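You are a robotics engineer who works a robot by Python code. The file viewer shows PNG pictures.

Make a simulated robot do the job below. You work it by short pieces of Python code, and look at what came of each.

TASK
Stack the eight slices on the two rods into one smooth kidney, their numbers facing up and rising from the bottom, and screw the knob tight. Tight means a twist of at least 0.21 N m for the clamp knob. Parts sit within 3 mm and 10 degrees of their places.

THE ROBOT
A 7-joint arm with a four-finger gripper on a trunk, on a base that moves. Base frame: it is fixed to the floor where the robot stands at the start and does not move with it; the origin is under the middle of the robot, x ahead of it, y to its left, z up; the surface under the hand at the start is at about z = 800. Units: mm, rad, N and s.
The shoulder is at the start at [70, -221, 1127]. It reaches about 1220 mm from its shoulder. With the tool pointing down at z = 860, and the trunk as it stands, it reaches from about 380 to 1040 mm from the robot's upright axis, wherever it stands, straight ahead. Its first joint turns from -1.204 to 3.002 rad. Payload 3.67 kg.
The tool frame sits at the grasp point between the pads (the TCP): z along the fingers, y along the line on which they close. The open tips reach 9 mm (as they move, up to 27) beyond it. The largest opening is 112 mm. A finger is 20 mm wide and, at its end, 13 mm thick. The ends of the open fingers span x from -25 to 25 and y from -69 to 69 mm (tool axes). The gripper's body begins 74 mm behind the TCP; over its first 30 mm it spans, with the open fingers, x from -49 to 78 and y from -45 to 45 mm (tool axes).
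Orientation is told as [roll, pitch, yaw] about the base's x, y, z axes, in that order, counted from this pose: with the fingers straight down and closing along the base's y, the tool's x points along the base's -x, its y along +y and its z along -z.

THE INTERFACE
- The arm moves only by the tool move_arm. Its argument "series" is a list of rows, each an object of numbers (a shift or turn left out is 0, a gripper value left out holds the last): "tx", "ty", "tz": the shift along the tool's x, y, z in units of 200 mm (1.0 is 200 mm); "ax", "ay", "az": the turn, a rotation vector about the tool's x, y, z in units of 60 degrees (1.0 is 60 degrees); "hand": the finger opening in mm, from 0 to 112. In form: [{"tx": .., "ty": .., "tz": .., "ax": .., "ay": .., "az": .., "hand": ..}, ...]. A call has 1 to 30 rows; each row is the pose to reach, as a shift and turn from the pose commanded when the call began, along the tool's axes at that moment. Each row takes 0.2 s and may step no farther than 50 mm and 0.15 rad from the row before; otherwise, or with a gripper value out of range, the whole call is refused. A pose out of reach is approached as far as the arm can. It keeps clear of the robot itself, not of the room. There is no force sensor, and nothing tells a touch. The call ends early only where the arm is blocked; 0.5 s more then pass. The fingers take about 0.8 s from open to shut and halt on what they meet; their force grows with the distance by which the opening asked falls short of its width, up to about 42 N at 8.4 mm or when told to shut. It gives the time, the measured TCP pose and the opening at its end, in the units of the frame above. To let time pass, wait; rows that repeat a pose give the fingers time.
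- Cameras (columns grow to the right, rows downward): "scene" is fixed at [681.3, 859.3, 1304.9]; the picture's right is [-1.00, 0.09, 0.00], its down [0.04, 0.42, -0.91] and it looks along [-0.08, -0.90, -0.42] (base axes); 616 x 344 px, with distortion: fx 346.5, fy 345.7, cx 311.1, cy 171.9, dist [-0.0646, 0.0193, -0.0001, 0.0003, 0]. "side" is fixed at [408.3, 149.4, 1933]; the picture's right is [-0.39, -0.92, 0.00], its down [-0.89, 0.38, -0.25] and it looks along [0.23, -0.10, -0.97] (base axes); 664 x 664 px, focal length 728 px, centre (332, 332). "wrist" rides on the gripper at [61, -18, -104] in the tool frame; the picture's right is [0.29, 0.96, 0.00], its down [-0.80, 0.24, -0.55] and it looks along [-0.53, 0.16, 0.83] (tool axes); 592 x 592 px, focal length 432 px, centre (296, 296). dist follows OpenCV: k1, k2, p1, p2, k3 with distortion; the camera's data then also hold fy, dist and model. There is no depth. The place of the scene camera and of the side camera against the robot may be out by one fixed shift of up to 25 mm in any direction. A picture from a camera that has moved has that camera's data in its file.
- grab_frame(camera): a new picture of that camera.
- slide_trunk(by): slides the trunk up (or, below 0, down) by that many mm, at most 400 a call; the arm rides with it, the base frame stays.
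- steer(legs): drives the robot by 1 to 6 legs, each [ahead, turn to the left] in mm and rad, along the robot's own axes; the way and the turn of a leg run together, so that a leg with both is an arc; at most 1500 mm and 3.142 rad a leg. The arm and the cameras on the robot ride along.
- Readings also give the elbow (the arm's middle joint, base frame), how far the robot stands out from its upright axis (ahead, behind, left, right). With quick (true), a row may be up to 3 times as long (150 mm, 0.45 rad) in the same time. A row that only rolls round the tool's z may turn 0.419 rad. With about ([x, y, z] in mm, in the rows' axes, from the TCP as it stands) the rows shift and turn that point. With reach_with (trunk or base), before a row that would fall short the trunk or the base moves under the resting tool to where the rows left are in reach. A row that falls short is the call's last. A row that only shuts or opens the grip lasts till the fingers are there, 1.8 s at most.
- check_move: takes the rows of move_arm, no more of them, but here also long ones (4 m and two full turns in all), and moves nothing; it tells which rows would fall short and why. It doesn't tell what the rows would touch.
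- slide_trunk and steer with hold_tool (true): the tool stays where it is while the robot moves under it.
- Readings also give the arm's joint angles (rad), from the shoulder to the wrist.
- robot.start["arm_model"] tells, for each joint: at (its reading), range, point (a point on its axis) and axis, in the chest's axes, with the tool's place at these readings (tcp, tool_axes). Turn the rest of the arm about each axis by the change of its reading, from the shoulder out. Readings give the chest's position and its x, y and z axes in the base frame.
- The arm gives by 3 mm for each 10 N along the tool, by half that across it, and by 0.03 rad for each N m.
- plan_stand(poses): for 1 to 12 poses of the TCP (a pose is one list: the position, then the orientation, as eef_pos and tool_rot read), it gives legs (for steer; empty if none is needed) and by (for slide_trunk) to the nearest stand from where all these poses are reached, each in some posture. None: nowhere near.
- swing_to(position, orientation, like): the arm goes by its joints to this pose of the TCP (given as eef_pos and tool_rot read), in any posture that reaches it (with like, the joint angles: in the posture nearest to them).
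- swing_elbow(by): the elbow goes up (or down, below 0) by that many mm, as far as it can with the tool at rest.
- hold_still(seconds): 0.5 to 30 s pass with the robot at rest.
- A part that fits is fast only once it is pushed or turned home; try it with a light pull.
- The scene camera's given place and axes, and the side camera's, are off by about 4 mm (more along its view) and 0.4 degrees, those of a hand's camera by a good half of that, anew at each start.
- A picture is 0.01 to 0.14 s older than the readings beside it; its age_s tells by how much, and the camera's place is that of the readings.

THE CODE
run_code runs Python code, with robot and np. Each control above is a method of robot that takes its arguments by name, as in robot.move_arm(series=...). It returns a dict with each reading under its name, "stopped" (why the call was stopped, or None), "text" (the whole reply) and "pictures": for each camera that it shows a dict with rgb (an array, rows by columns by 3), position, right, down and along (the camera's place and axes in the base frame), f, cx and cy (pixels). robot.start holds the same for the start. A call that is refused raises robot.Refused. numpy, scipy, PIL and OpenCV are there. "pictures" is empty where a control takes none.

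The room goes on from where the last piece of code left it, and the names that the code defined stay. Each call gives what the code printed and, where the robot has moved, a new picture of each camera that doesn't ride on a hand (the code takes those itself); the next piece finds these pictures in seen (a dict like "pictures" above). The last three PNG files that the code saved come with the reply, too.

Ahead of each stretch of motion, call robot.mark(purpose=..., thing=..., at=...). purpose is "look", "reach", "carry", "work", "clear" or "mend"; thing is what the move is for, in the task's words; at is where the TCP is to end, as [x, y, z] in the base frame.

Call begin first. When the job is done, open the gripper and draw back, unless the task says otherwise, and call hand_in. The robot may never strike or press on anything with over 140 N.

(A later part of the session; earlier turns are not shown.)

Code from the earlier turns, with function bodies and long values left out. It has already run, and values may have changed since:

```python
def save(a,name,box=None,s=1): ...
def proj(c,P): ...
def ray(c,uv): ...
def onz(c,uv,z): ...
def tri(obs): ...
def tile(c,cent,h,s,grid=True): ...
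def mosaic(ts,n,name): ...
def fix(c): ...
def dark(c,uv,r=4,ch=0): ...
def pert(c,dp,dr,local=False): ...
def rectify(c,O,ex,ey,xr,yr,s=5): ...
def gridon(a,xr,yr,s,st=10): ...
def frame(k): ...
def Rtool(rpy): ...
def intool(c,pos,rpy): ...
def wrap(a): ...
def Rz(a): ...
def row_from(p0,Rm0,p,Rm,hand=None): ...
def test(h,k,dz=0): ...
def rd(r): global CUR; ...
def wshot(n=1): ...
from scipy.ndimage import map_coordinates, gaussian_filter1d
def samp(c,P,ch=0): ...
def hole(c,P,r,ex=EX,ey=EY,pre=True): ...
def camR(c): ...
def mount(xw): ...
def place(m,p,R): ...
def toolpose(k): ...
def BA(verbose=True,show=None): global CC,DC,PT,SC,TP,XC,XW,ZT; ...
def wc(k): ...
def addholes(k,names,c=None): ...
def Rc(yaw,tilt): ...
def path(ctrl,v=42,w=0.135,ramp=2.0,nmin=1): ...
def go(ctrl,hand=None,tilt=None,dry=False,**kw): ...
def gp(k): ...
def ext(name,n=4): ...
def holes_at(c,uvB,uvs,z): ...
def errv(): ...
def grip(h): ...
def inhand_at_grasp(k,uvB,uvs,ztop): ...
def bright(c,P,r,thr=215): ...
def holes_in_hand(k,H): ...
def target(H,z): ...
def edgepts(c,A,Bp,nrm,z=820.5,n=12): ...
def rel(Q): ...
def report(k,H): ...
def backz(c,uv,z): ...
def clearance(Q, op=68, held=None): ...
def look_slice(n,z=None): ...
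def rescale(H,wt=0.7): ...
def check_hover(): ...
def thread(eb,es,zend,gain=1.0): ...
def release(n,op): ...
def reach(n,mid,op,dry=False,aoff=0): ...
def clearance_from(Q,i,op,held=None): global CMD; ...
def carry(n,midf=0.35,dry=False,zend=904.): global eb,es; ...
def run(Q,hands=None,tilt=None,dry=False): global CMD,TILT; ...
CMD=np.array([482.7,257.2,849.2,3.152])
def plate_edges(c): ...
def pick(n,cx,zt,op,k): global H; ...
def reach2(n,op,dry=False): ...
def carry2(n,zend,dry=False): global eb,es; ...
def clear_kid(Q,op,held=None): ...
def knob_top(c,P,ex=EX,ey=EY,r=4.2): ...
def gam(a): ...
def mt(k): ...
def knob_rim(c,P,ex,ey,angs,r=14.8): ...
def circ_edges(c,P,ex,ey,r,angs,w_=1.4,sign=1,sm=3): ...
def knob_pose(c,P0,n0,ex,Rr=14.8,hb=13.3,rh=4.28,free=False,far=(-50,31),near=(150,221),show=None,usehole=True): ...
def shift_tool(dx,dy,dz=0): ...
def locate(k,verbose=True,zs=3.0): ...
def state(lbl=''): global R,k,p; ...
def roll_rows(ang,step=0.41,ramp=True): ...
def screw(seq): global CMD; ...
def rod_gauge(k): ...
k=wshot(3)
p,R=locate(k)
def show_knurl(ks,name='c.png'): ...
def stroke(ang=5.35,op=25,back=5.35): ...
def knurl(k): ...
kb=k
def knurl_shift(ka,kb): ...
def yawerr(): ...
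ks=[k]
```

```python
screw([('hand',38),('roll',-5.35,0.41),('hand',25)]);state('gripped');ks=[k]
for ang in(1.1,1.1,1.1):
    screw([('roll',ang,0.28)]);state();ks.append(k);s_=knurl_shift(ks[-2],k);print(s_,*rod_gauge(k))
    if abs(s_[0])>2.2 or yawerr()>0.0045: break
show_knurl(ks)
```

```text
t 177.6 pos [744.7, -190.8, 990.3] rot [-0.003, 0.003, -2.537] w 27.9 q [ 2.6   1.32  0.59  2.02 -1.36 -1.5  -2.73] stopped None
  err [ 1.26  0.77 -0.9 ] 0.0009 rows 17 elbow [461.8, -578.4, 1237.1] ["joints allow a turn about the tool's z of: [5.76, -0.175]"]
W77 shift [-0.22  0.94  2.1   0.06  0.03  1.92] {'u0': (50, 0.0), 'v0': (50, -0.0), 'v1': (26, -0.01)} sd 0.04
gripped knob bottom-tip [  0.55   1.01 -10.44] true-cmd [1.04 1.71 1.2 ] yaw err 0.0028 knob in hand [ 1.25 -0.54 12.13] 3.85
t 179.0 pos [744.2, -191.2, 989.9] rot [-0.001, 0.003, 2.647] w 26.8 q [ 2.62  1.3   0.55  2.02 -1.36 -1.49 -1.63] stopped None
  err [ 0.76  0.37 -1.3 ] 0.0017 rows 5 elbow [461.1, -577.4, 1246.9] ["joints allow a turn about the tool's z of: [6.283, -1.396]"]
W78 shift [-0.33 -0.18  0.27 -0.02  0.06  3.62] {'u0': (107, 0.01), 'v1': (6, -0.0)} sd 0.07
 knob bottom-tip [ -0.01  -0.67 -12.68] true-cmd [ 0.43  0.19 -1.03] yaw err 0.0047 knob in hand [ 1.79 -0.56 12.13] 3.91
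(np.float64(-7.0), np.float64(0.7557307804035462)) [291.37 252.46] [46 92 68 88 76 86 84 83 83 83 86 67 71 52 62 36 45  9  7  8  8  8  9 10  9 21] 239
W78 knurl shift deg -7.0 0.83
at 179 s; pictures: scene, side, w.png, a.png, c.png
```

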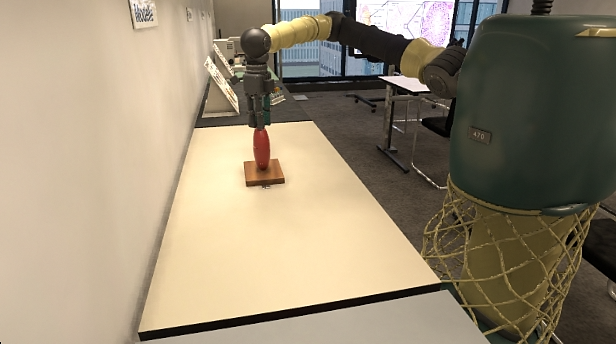

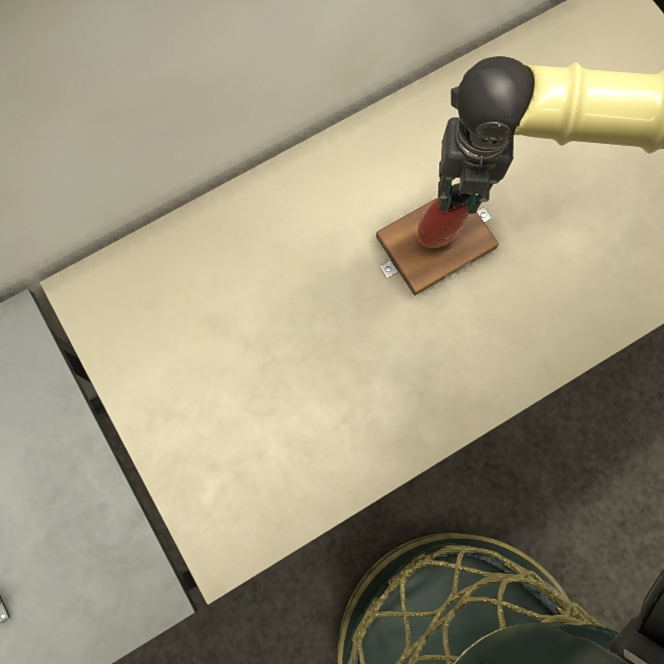

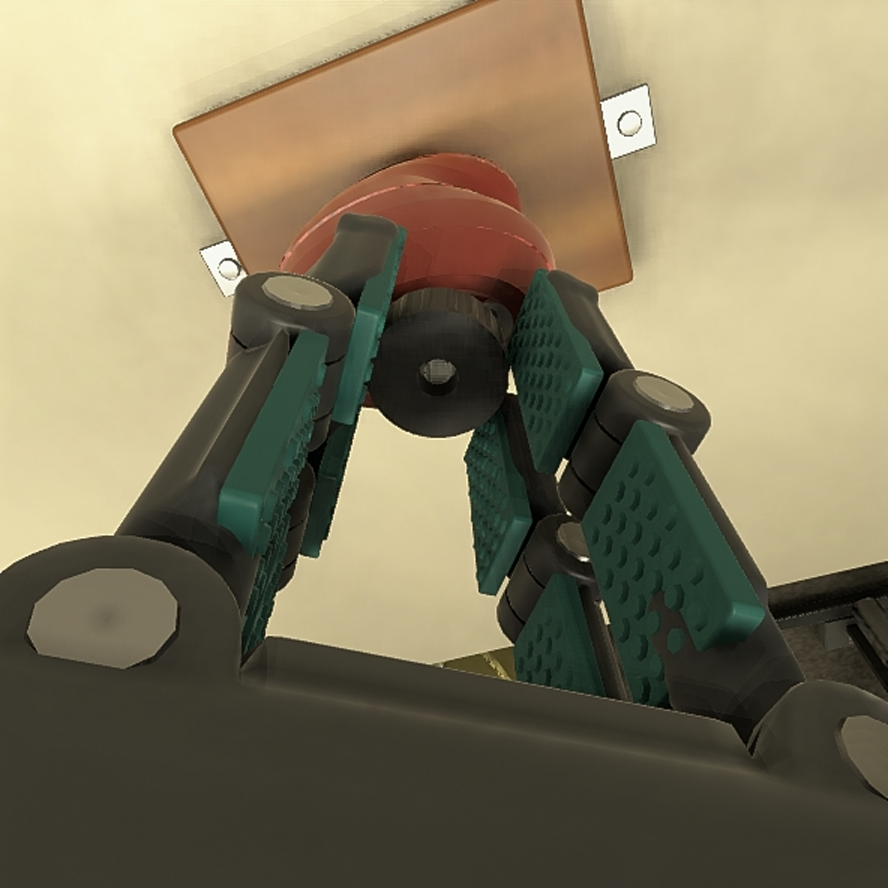

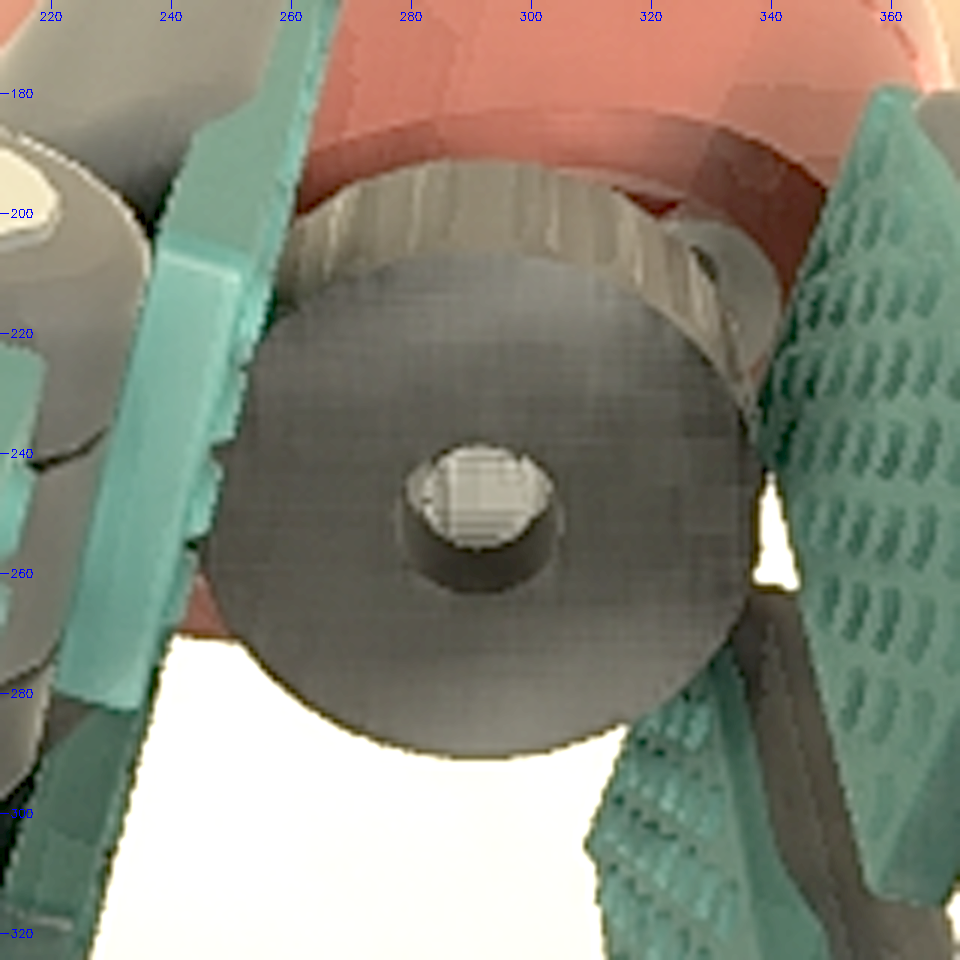

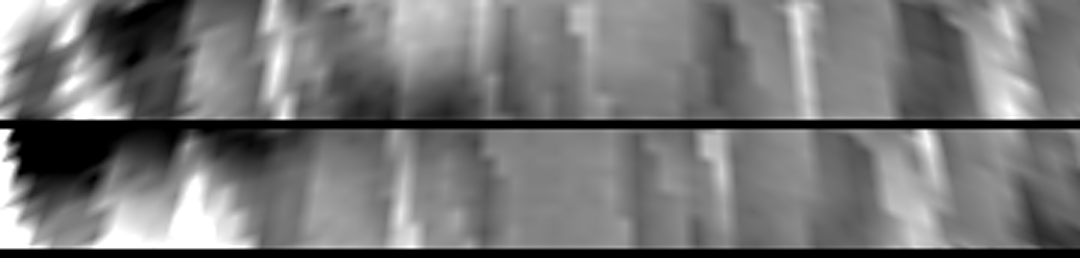

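```python
screw([('hand',21.8)]);state('firm');ks=[k];print('yaw err',yawerr())
for i in range(3):
    screw([('roll',0.12,0.06)]);state();ks.append(k);s_=knurl_shift(ks[-2],k);print('>>',s_,'wind-up',round(yawerr(),4))
    if yawerr()>0.012 or s_[0]<-4.5: break
show_knurl(ks)
```

```text
t 179.5 pos [744.2, -191.1, 989.9] rot [0.001, 0.005, 2.645] w 26.8 q [ 2.62  1.31  0.55  2.03 -1.36 -1.49 -1.63] stopped None
  err [ 0.76  0.47 -1.3 ] -0.0003 rows 1 elbow [461.1, -577.4, 1246.9] ["joints allow a turn about the tool's z of: [6.283, -1.396]"]
W79 shift [-0.46 -0.14  0.07 -0.01  0.04  1.45] {'u0': (107, -0.0), 'v1': (7, -0.04)} sd 0.32
firm knob bottom-tip [ -0.12  -0.59 -12.87] true-cmd [ 0.29  0.33 -1.23] yaw err 0.0007 knob in hand [ 1.8  -0.48 12.13] 3.88
yaw err 0.0006670180803785009
t 180.4 pos [744.2, -190.4, 990.6] rot [0.0, 0.005, 2.536] w 26.8 q [ 2.63  1.3   0.54  2.03 -1.36 -1.48 -1.52] stopped None
  err [ 0.76  1.17 -0.6 ] 0.0107 rows 3 elbow [461.7, -578.0, 1245.7] ["joints allow a turn about the tool's z of: [4.538, -1.396]"]
W80 shift [ 0.01 -0.34  1.02 -0.02  0.01  1.91] {'u0': (99, -0.0), 'v0': (56, 0.01), 'v1': (10, 0.01)} sd 0.06
 knob bottom-tip [  0.37  -0.07 -11.22] true-cmd [0.76 0.82 0.42] yaw err 0.0111 knob in hand [ 1.86 -0.56 12.13] 3.95
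>> (np.float64(0.0), np.float64(0.980556267733701)) wind-up 0.0111
t 181.3 pos [744.2, -190.3, 990.5] rot [-0.003, 0.005, 2.416] w 26.8 q [ 2.62  1.31  0.56  2.03 -1.36 -1.49 -1.4 ] stopped None
  err [ 0.76  1.27 -0.7 ] 0.0107 rows 3 elbow [461.0, -578.5, 1245.7] ["joints allow a turn about the tool's z of: [6.283, -1.571]"]
W81 shift [-0.23 -0.65  1.34 -0.04  0.01  2.29] {'u0': (90, -0.0), 'v0': (57, 0.0), 'v1': (15, 0.01)} sd 0.05
 knob bottom-tip [  0.16  -0.23 -11.  ] true-cmd [0.52 0.62 0.64] yaw err 0.0131 knob in hand [ 1.93 -0.5  12.13] 4.0
>> (np.float64(-0.5), np.float64(0.9802969070700188)) wind-up 0.0131
W80 knurl shift deg 0.0 0.99
W81 knurl shift deg -0.5 0.99
at 181 s; pictures: scene, side, w.png, a.png, c.png
```

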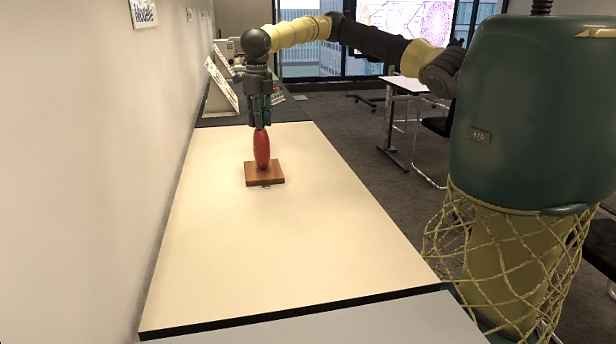

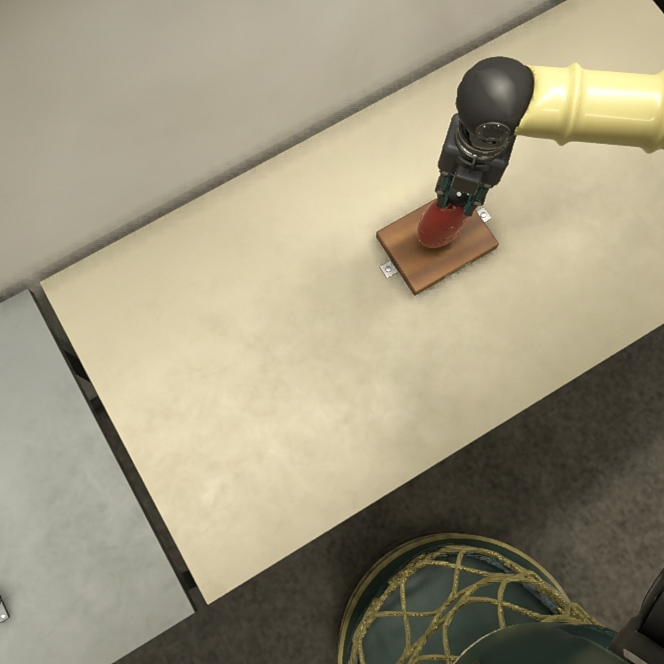

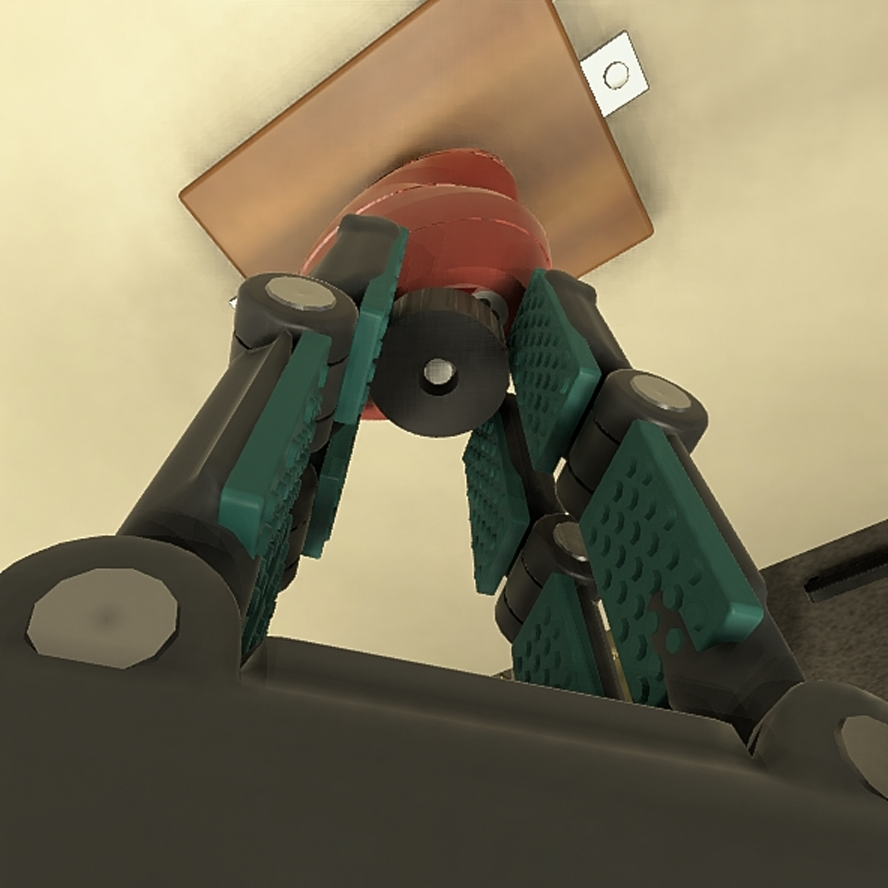

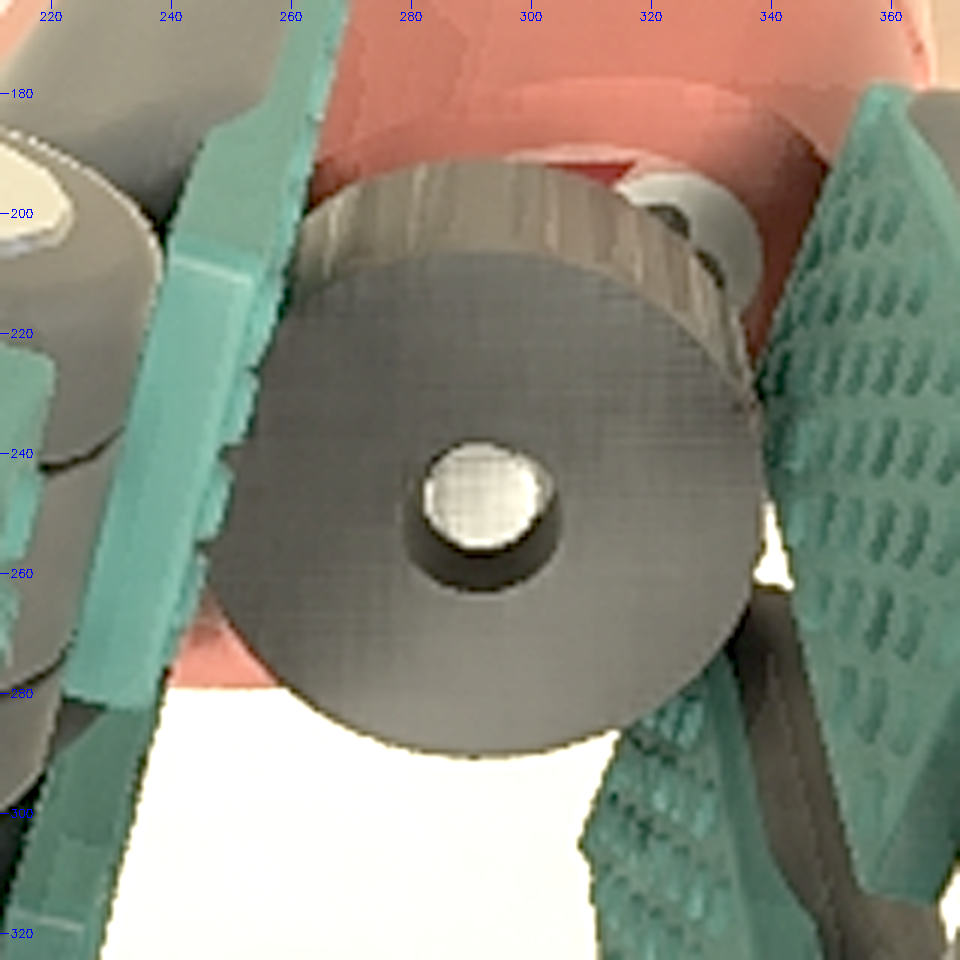

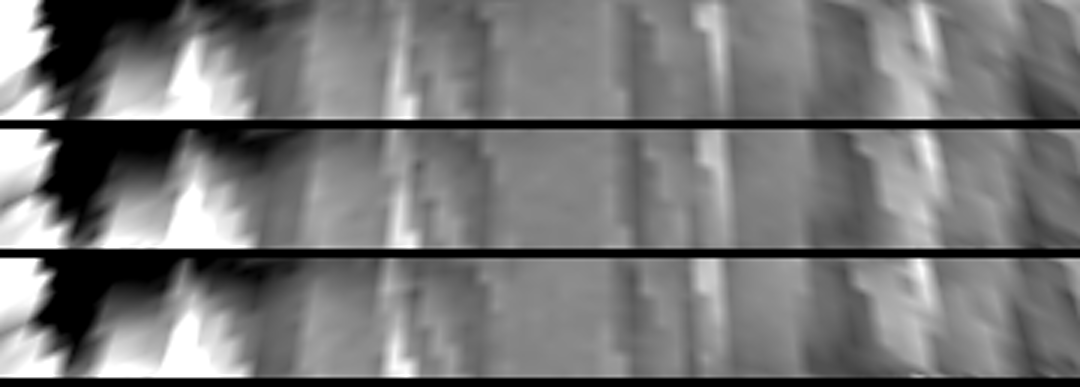

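```python
ks=[k]
for i in range(3):
    screw([('roll',0.13,0.065)]);state();ks.append(k);s_=knurl_shift(ks[-2],k);print('>>',s_,'wind-up',round(yawerr(),4))
    if yawerr()>0.0185 or s_[0]<-4.5: break
show_knurl(ks)
```

```text
t 182.3 pos [744.2, -190.3, 990.5] rot [-0.001, 0.007, 2.286] w 26.8 q [ 2.63  1.3   0.55  2.03 -1.36 -1.48 -1.27] stopped None
  err [ 0.76  1.27 -0.7 ] 0.0107 rows 3 elbow [460.6, -577.3, 1248.0] ["joints allow a turn about the tool's z of: [6.109, -1.745]"]
W82 shift [-0.27 -0.32  1.17 -0.03  0.01  3.51] {'u0': (83, 0.01), 'v0': (58, -0.0), 'v1': (20, 0.01)} sd 0.05
 knob bottom-tip [  0.13   0.03 -11.17] true-cmd [0.48 0.95 0.47] yaw err 0.0135 knob in hand [ 1.92 -0.5  12.13] 3.98
>> (np.float64(-0.25), np.float64(0.9740023985878691)) wind-up 0.0135
t 183.2 pos [744.2, -190.3, 990.5] rot [-0.002, 0.003, 2.159] w 26.8 q [ 2.64  1.3   0.54  2.03 -1.36 -1.48 -1.14] stopped None
  err [ 0.76  1.27 -0.7 ] 0.0137 rows 3 elbow [458.7, -576.5, 1246.9] ["joints allow a turn about the tool's z of: [4.189, -1.745]"]
W83 shift [ 0.03 -0.66  1.3  -0.04 -0.01  0.49] {'u0': (73, -0.0), 'v0': (59, 0.0), 'v1': (25, 0.01)} sd 0.04
 knob bottom-tip [  0.37  -0.25 -11.05] true-cmd [0.79 0.6  0.6 ] yaw err 0.0127 knob in hand [ 2.2  -0.62 12.13] 4.18
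>> (np.float64(-0.25), np.float64(0.9676046473108904)) wind-up 0.0127
t 184.0 pos [744.2, -190.3, 990.5] rot [-0.004, 0.0, 2.027] w 26.8 q [ 2.64  1.3   0.53  2.03 -1.35 -1.48 -1.01] stopped None
  err [ 0.76  1.27 -0.7 ] 0.0117 rows 3 elbow [459.9, -577.6, 1249.6] ["joints allow a turn about the tool's z of: [5.76, -1.92]"]
W84 shift [-0.2  -0.79  1.34 -0.05  0.    3.05] {'u0': (64, 0.0), 'v0': (61, 0.0), 'v1': (29, -0.01)} sd 0.05
 knob bottom-tip [  0.15  -0.3  -11.  ] true-cmd [0.56 0.47 0.64] yaw err 0.0146 knob in hand [ 2.2  -0.63 12.13] 4.17
>> (np.float64(-0.25), np.float64(0.9804323005449198)) wind-up 0.0146
W82 knurl shift deg -0.25 0.98
W83 knurl shift deg 0.0 0.97
W84 knurl shift deg -0.25 0.99
at 184 s; pictures: scene, side, w.png, a.png, c.png
```

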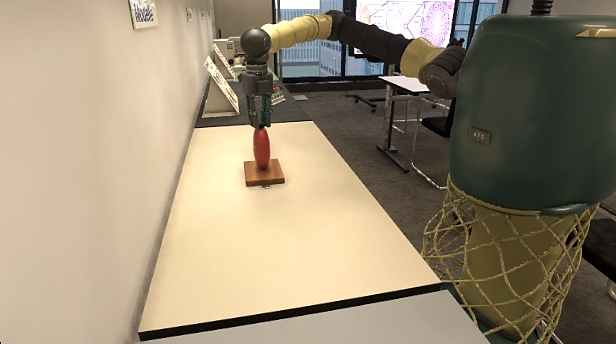

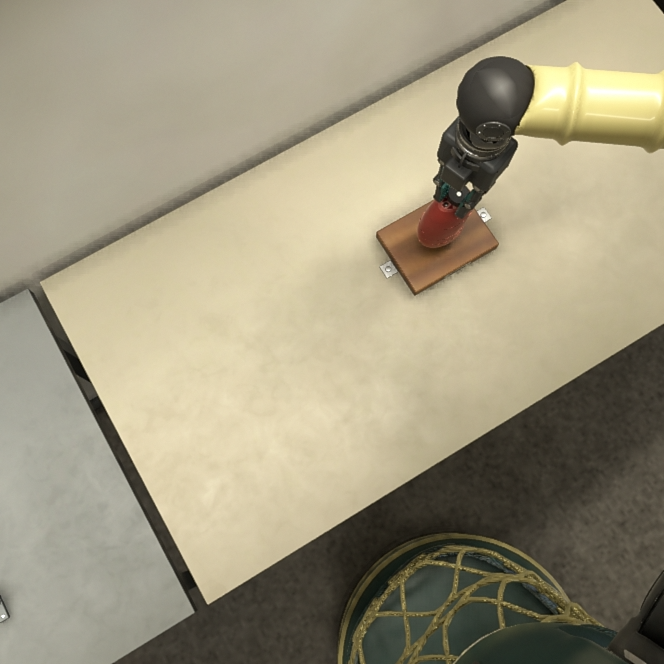

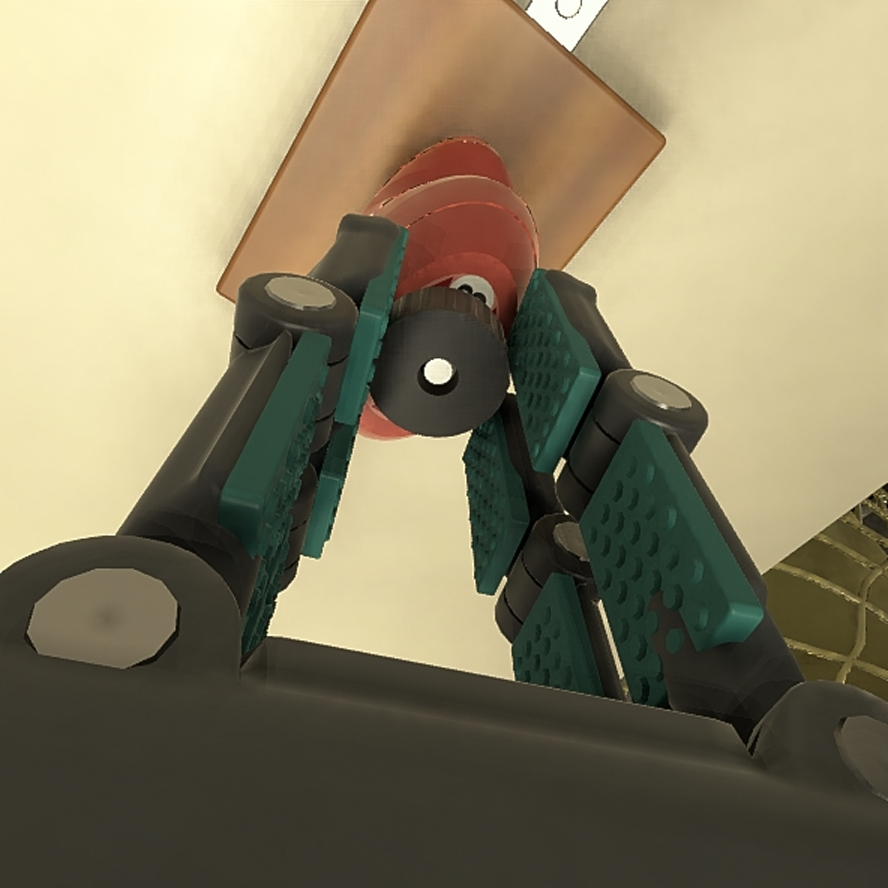

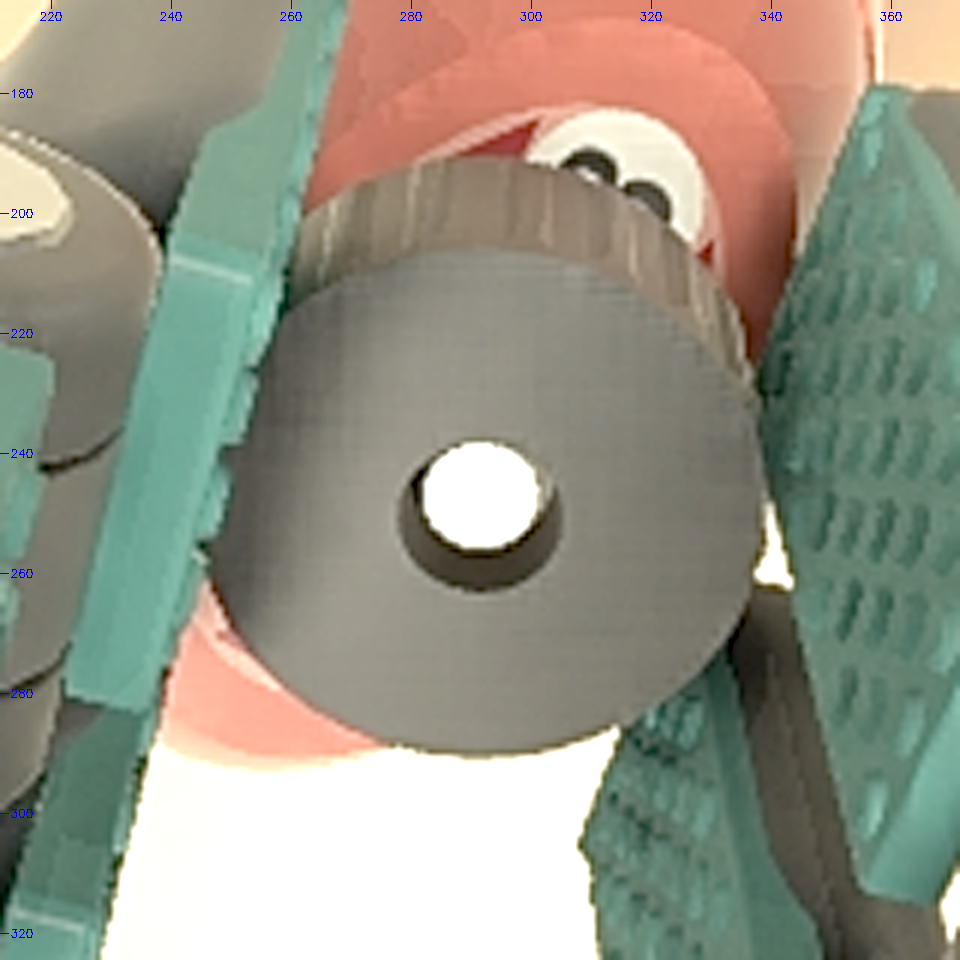

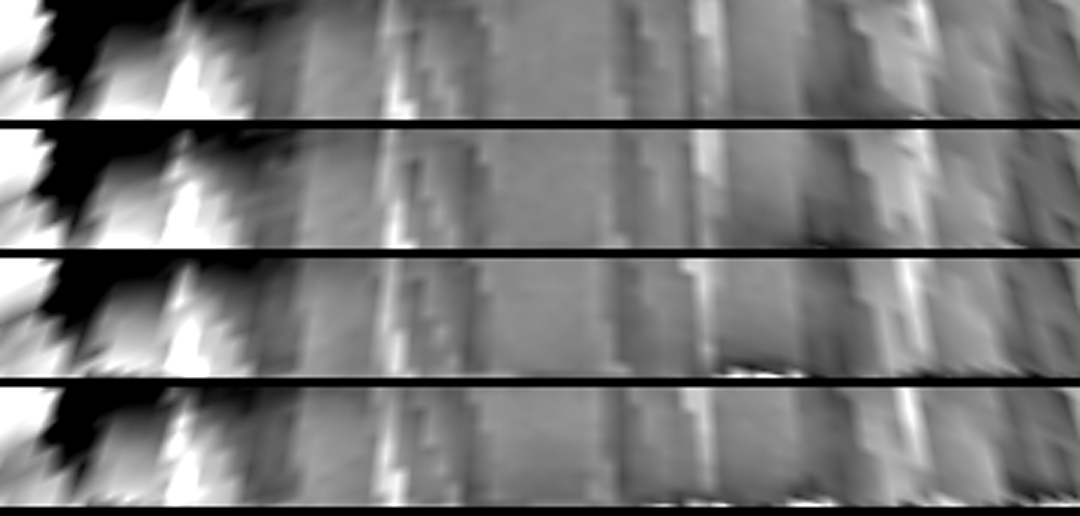

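```python
ks=[k]
screw([('roll',0.785,0.2)]);state();ks.append(k);s_=knurl_shift(ks[-2],k);print('>>',s_,'wind-up',round(yawerr(),4),*rod_gauge(k))
show_knurl(ks)
```

```text
t 185.3 pos [744.2, -190.2, 990.4] rot [-0.005, -0.003, 1.24] w 27.7 q [ 2.68  1.28  0.48  2.03 -1.34 -1.46 -0.23] stopped None
  err [ 0.76  1.37 -0.8 ] 0.0097 rows 5 elbow [457.8, -577.5, 1258.5] ["joints allow a turn about the tool's z of: [5.061, -2.793]"]
W85 shift [-0.21 -0.55  1.42 -0.09  0.    2.38] {'u0': (49, 0.0), 'v0': (41, -0.03), 'v1': (52, -0.0)} sd 0.08
 knob bottom-tip [  0.19   0.07 -11.03] true-cmd [0.54 0.82 0.62] yaw err 0.0127 knob in hand [ 2.42 -0.67 12.13] 4.21
>> (np.float64(-3.5), np.float64(0.9289457970751283)) wind-up 0.0127 [291.6 250.6] [ 72  65 239 235 234 234 234 234 234 234 234 234 234 234 233 233 233 235 234  51  14  21  20  18  15  12] 237
W85 knurl shift deg -3.25 0.94
at 185 s; pictures: scene, side, w.png, a.png, c.png
```

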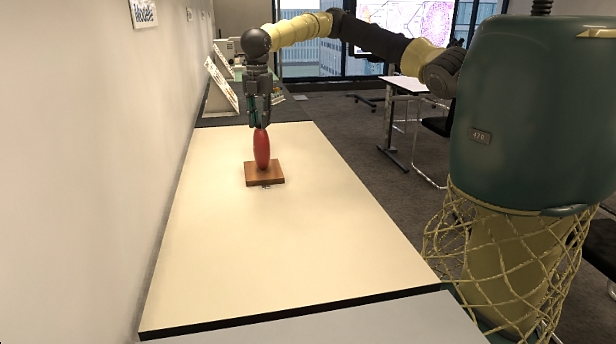

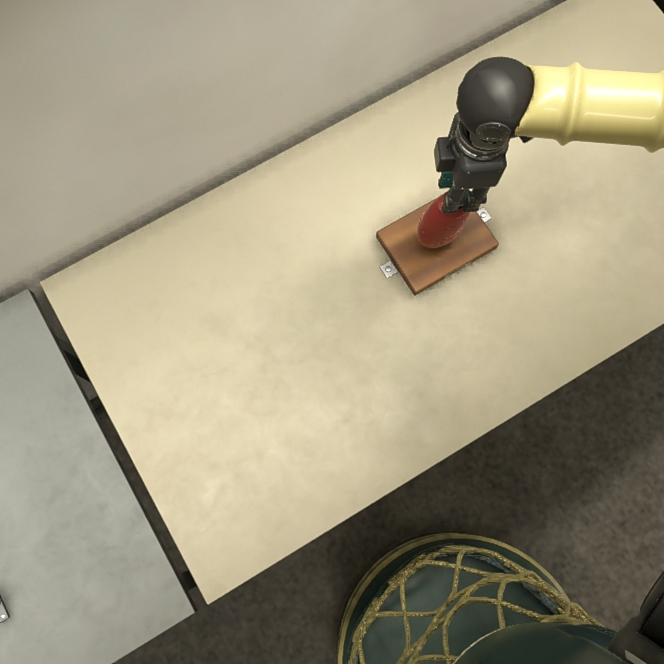

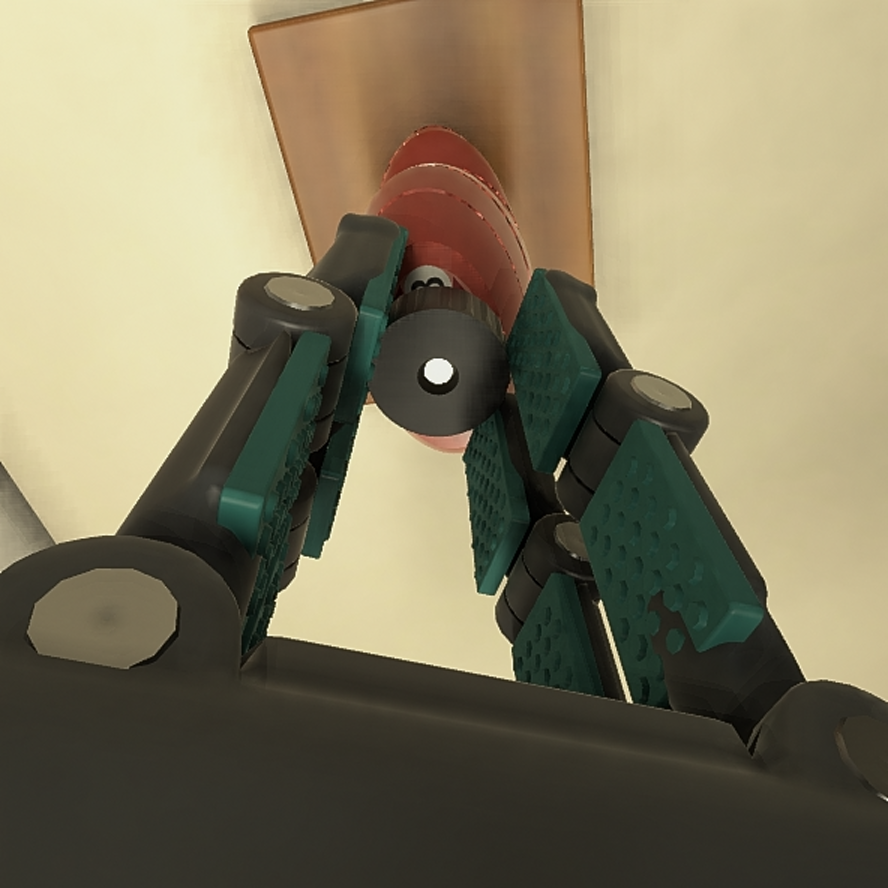

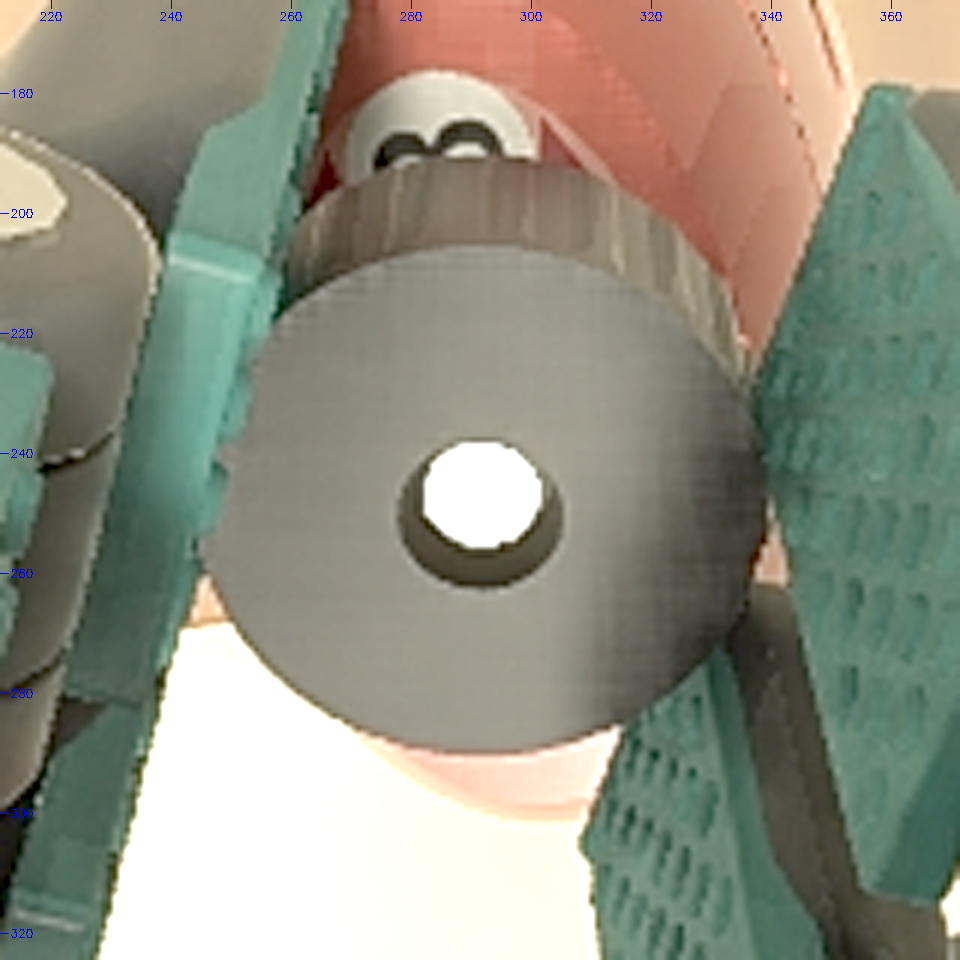

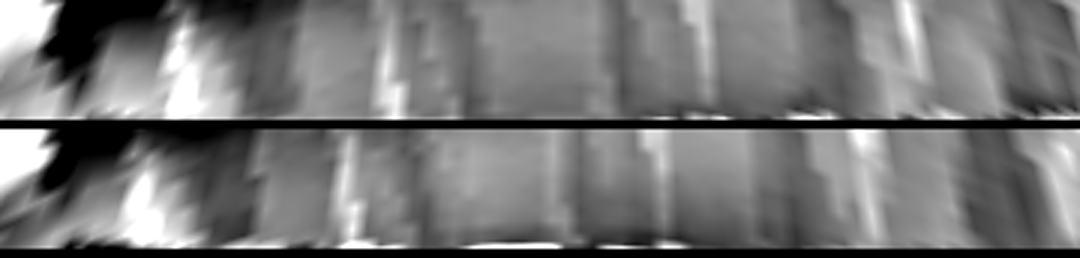

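```python
print(CMD)
state()
print(yawerr())
```

```text
[ 743.44 -191.57  991.2     1.23]
W86 shift [-0.21 -0.55  1.41 -0.09  0.    2.4 ] {'u0': (49, 0.0), 'v0': (41, -0.03), 'v1': (52, -0.0)} sd 0.08
 knob bottom-tip [  0.19   0.07 -11.03] true-cmd [0.54 0.82 0.61] yaw err 0.0127 knob in hand [ 2.42 -0.68 12.13] 4.21
0.012674932377405135
at 185 s; pictures: w.png, a.png
```

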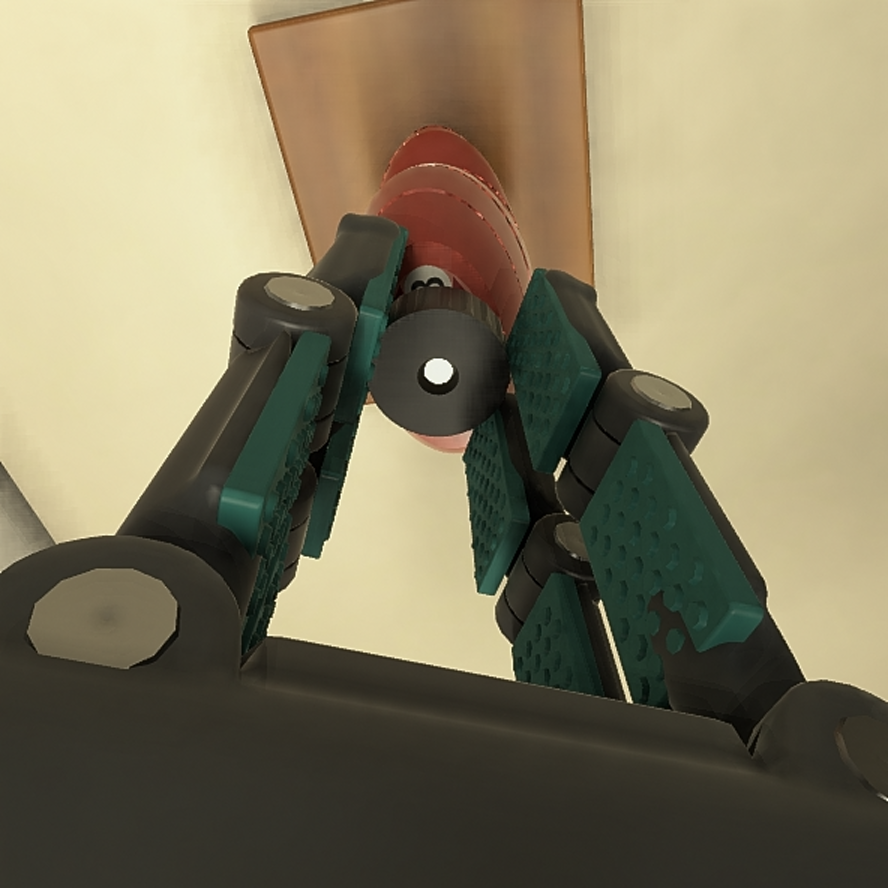

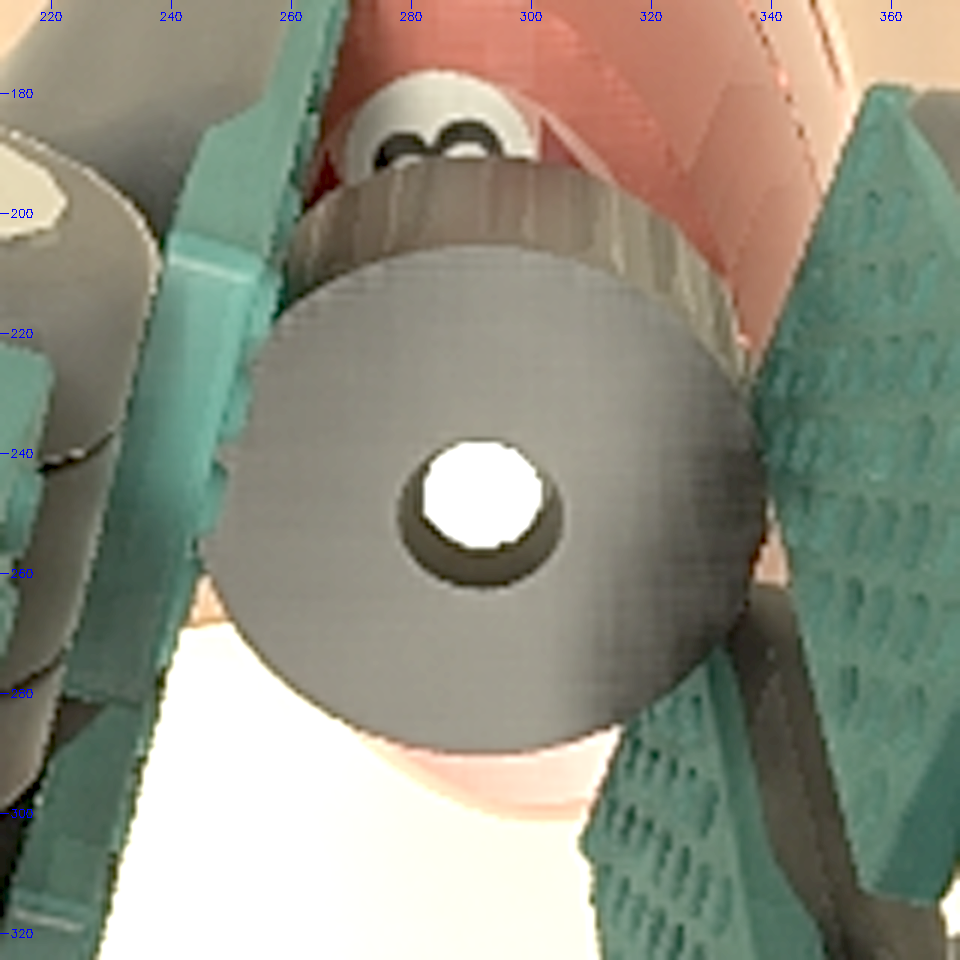

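```python
ka=k
robot.mark(purpose='work',thing='clamp knob',at=[float(v) for v in CMD[:3]])
screw([('roll',0.42,0.2)]);state();print('knurl',knurl_shift(ka,k),'if full slip',-(np.degrees(0.42)-18))
```

```text
t 186.4 pos [744.4, -190.2, 990.3] rot [-0.003, 0.002, 0.823] w 28.0 q [ 2.69  1.27  0.46  2.02 -1.33 -1.45  0.19] stopped None
  err [ 0.96  1.37 -0.9 ] 0.0127 rows 4 elbow [459.3, -572.9, 1264.4] ["joints allow a turn about the tool's z of: [4.538, -3.142]"]
W87 shift [-0.55 -0.48  1.12 -0.    0.03  3.58] {'u0': (60, -0.0), 'v0': (28, 0.0), 'v1': (61, -0.01)} sd 0.08
 knob bottom-tip [ -0.08  -0.02 -11.42] true-cmd [0.4  0.89 0.22] yaw err 0.0152 knob in hand [ 2.06 -0.73 12.13] 4.0
knurl (np.float64(-6.5), np.float64(0.8062602414166038)) if full slip -6.0642273954945765
at 186 s; pictures: scene, side, w.png, a.png
```

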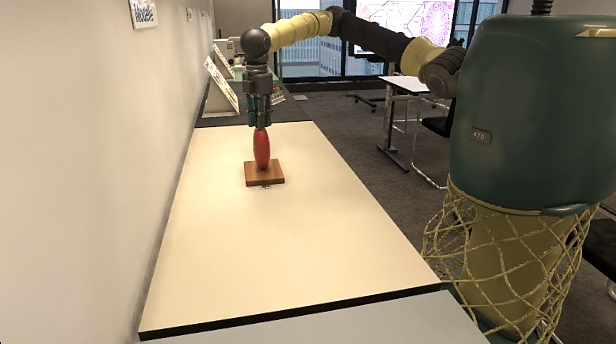

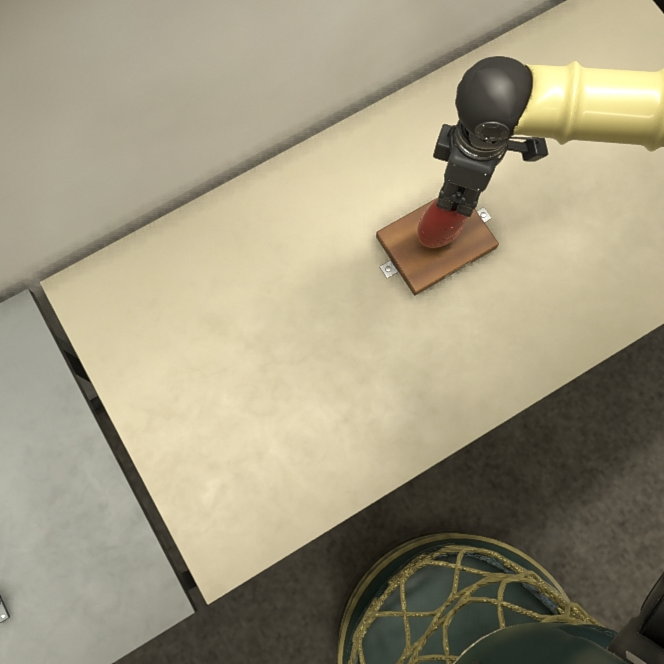

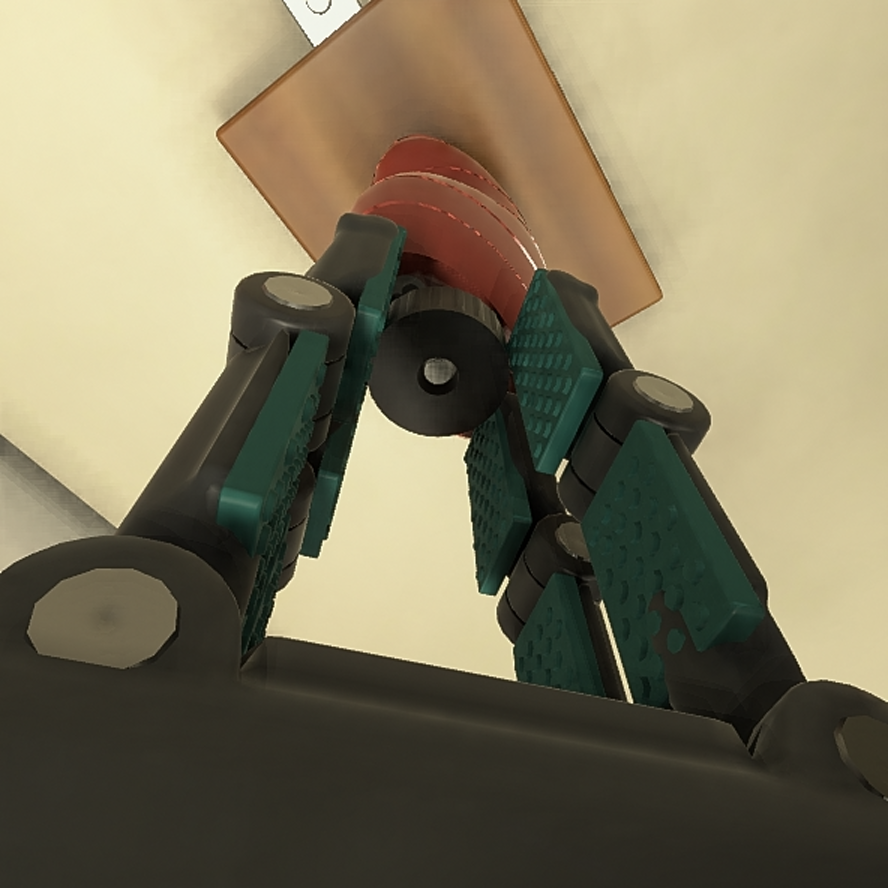

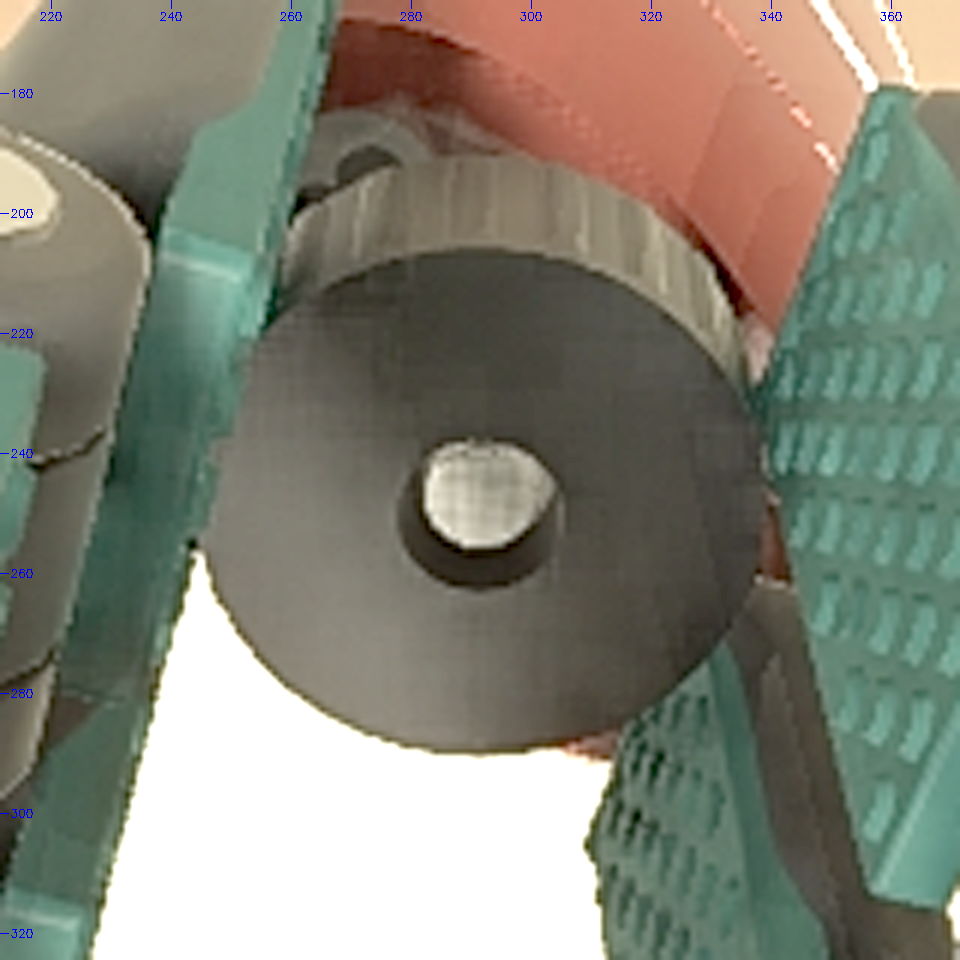

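```python
y0=yawerr()
END=CMD+[-50,-25,130,0]
robot.mark(purpose='clear',thing='clamp knob',at=[float(v) for v in END[:3]])
screw([('hand',48)]);state();print('spring-back',y0-yawerr(),'N m',(y0-yawerr())/0.03)
```

```text
t 187.3 pos [743.2, -190.7, 991.0] rot [0.004, -0.005, 0.811] w 47.9 q [ 2.69  1.28  0.46  2.02 -1.33 -1.45  0.19] stopped None
  err [-0.24  0.87 -0.2 ] 0.0007 rows 1 elbow [459.3, -575.7, 1262.2] ["joints allow a turn about the tool's z of: [4.538, -3.142]"]
W88 shift [-0.35 -0.61 -0.14 -0.07  0.01  2.49] {'u0': (59, 0.0), 'v0': (18, 0.01), 'v1': (61, -0.02)} sd 0.15
 knob bottom-tip [ -1.09  -0.35 -11.99] true-cmd [-0.6   0.26 -0.34] yaw err 0.0031 knob in hand [ 0.86 -1.17 12.13] 3.96
spring-back 0.01217486962599068 N m 0.4058289875330227
at 187 s; pictures: scene, side, w.png, a.png
```

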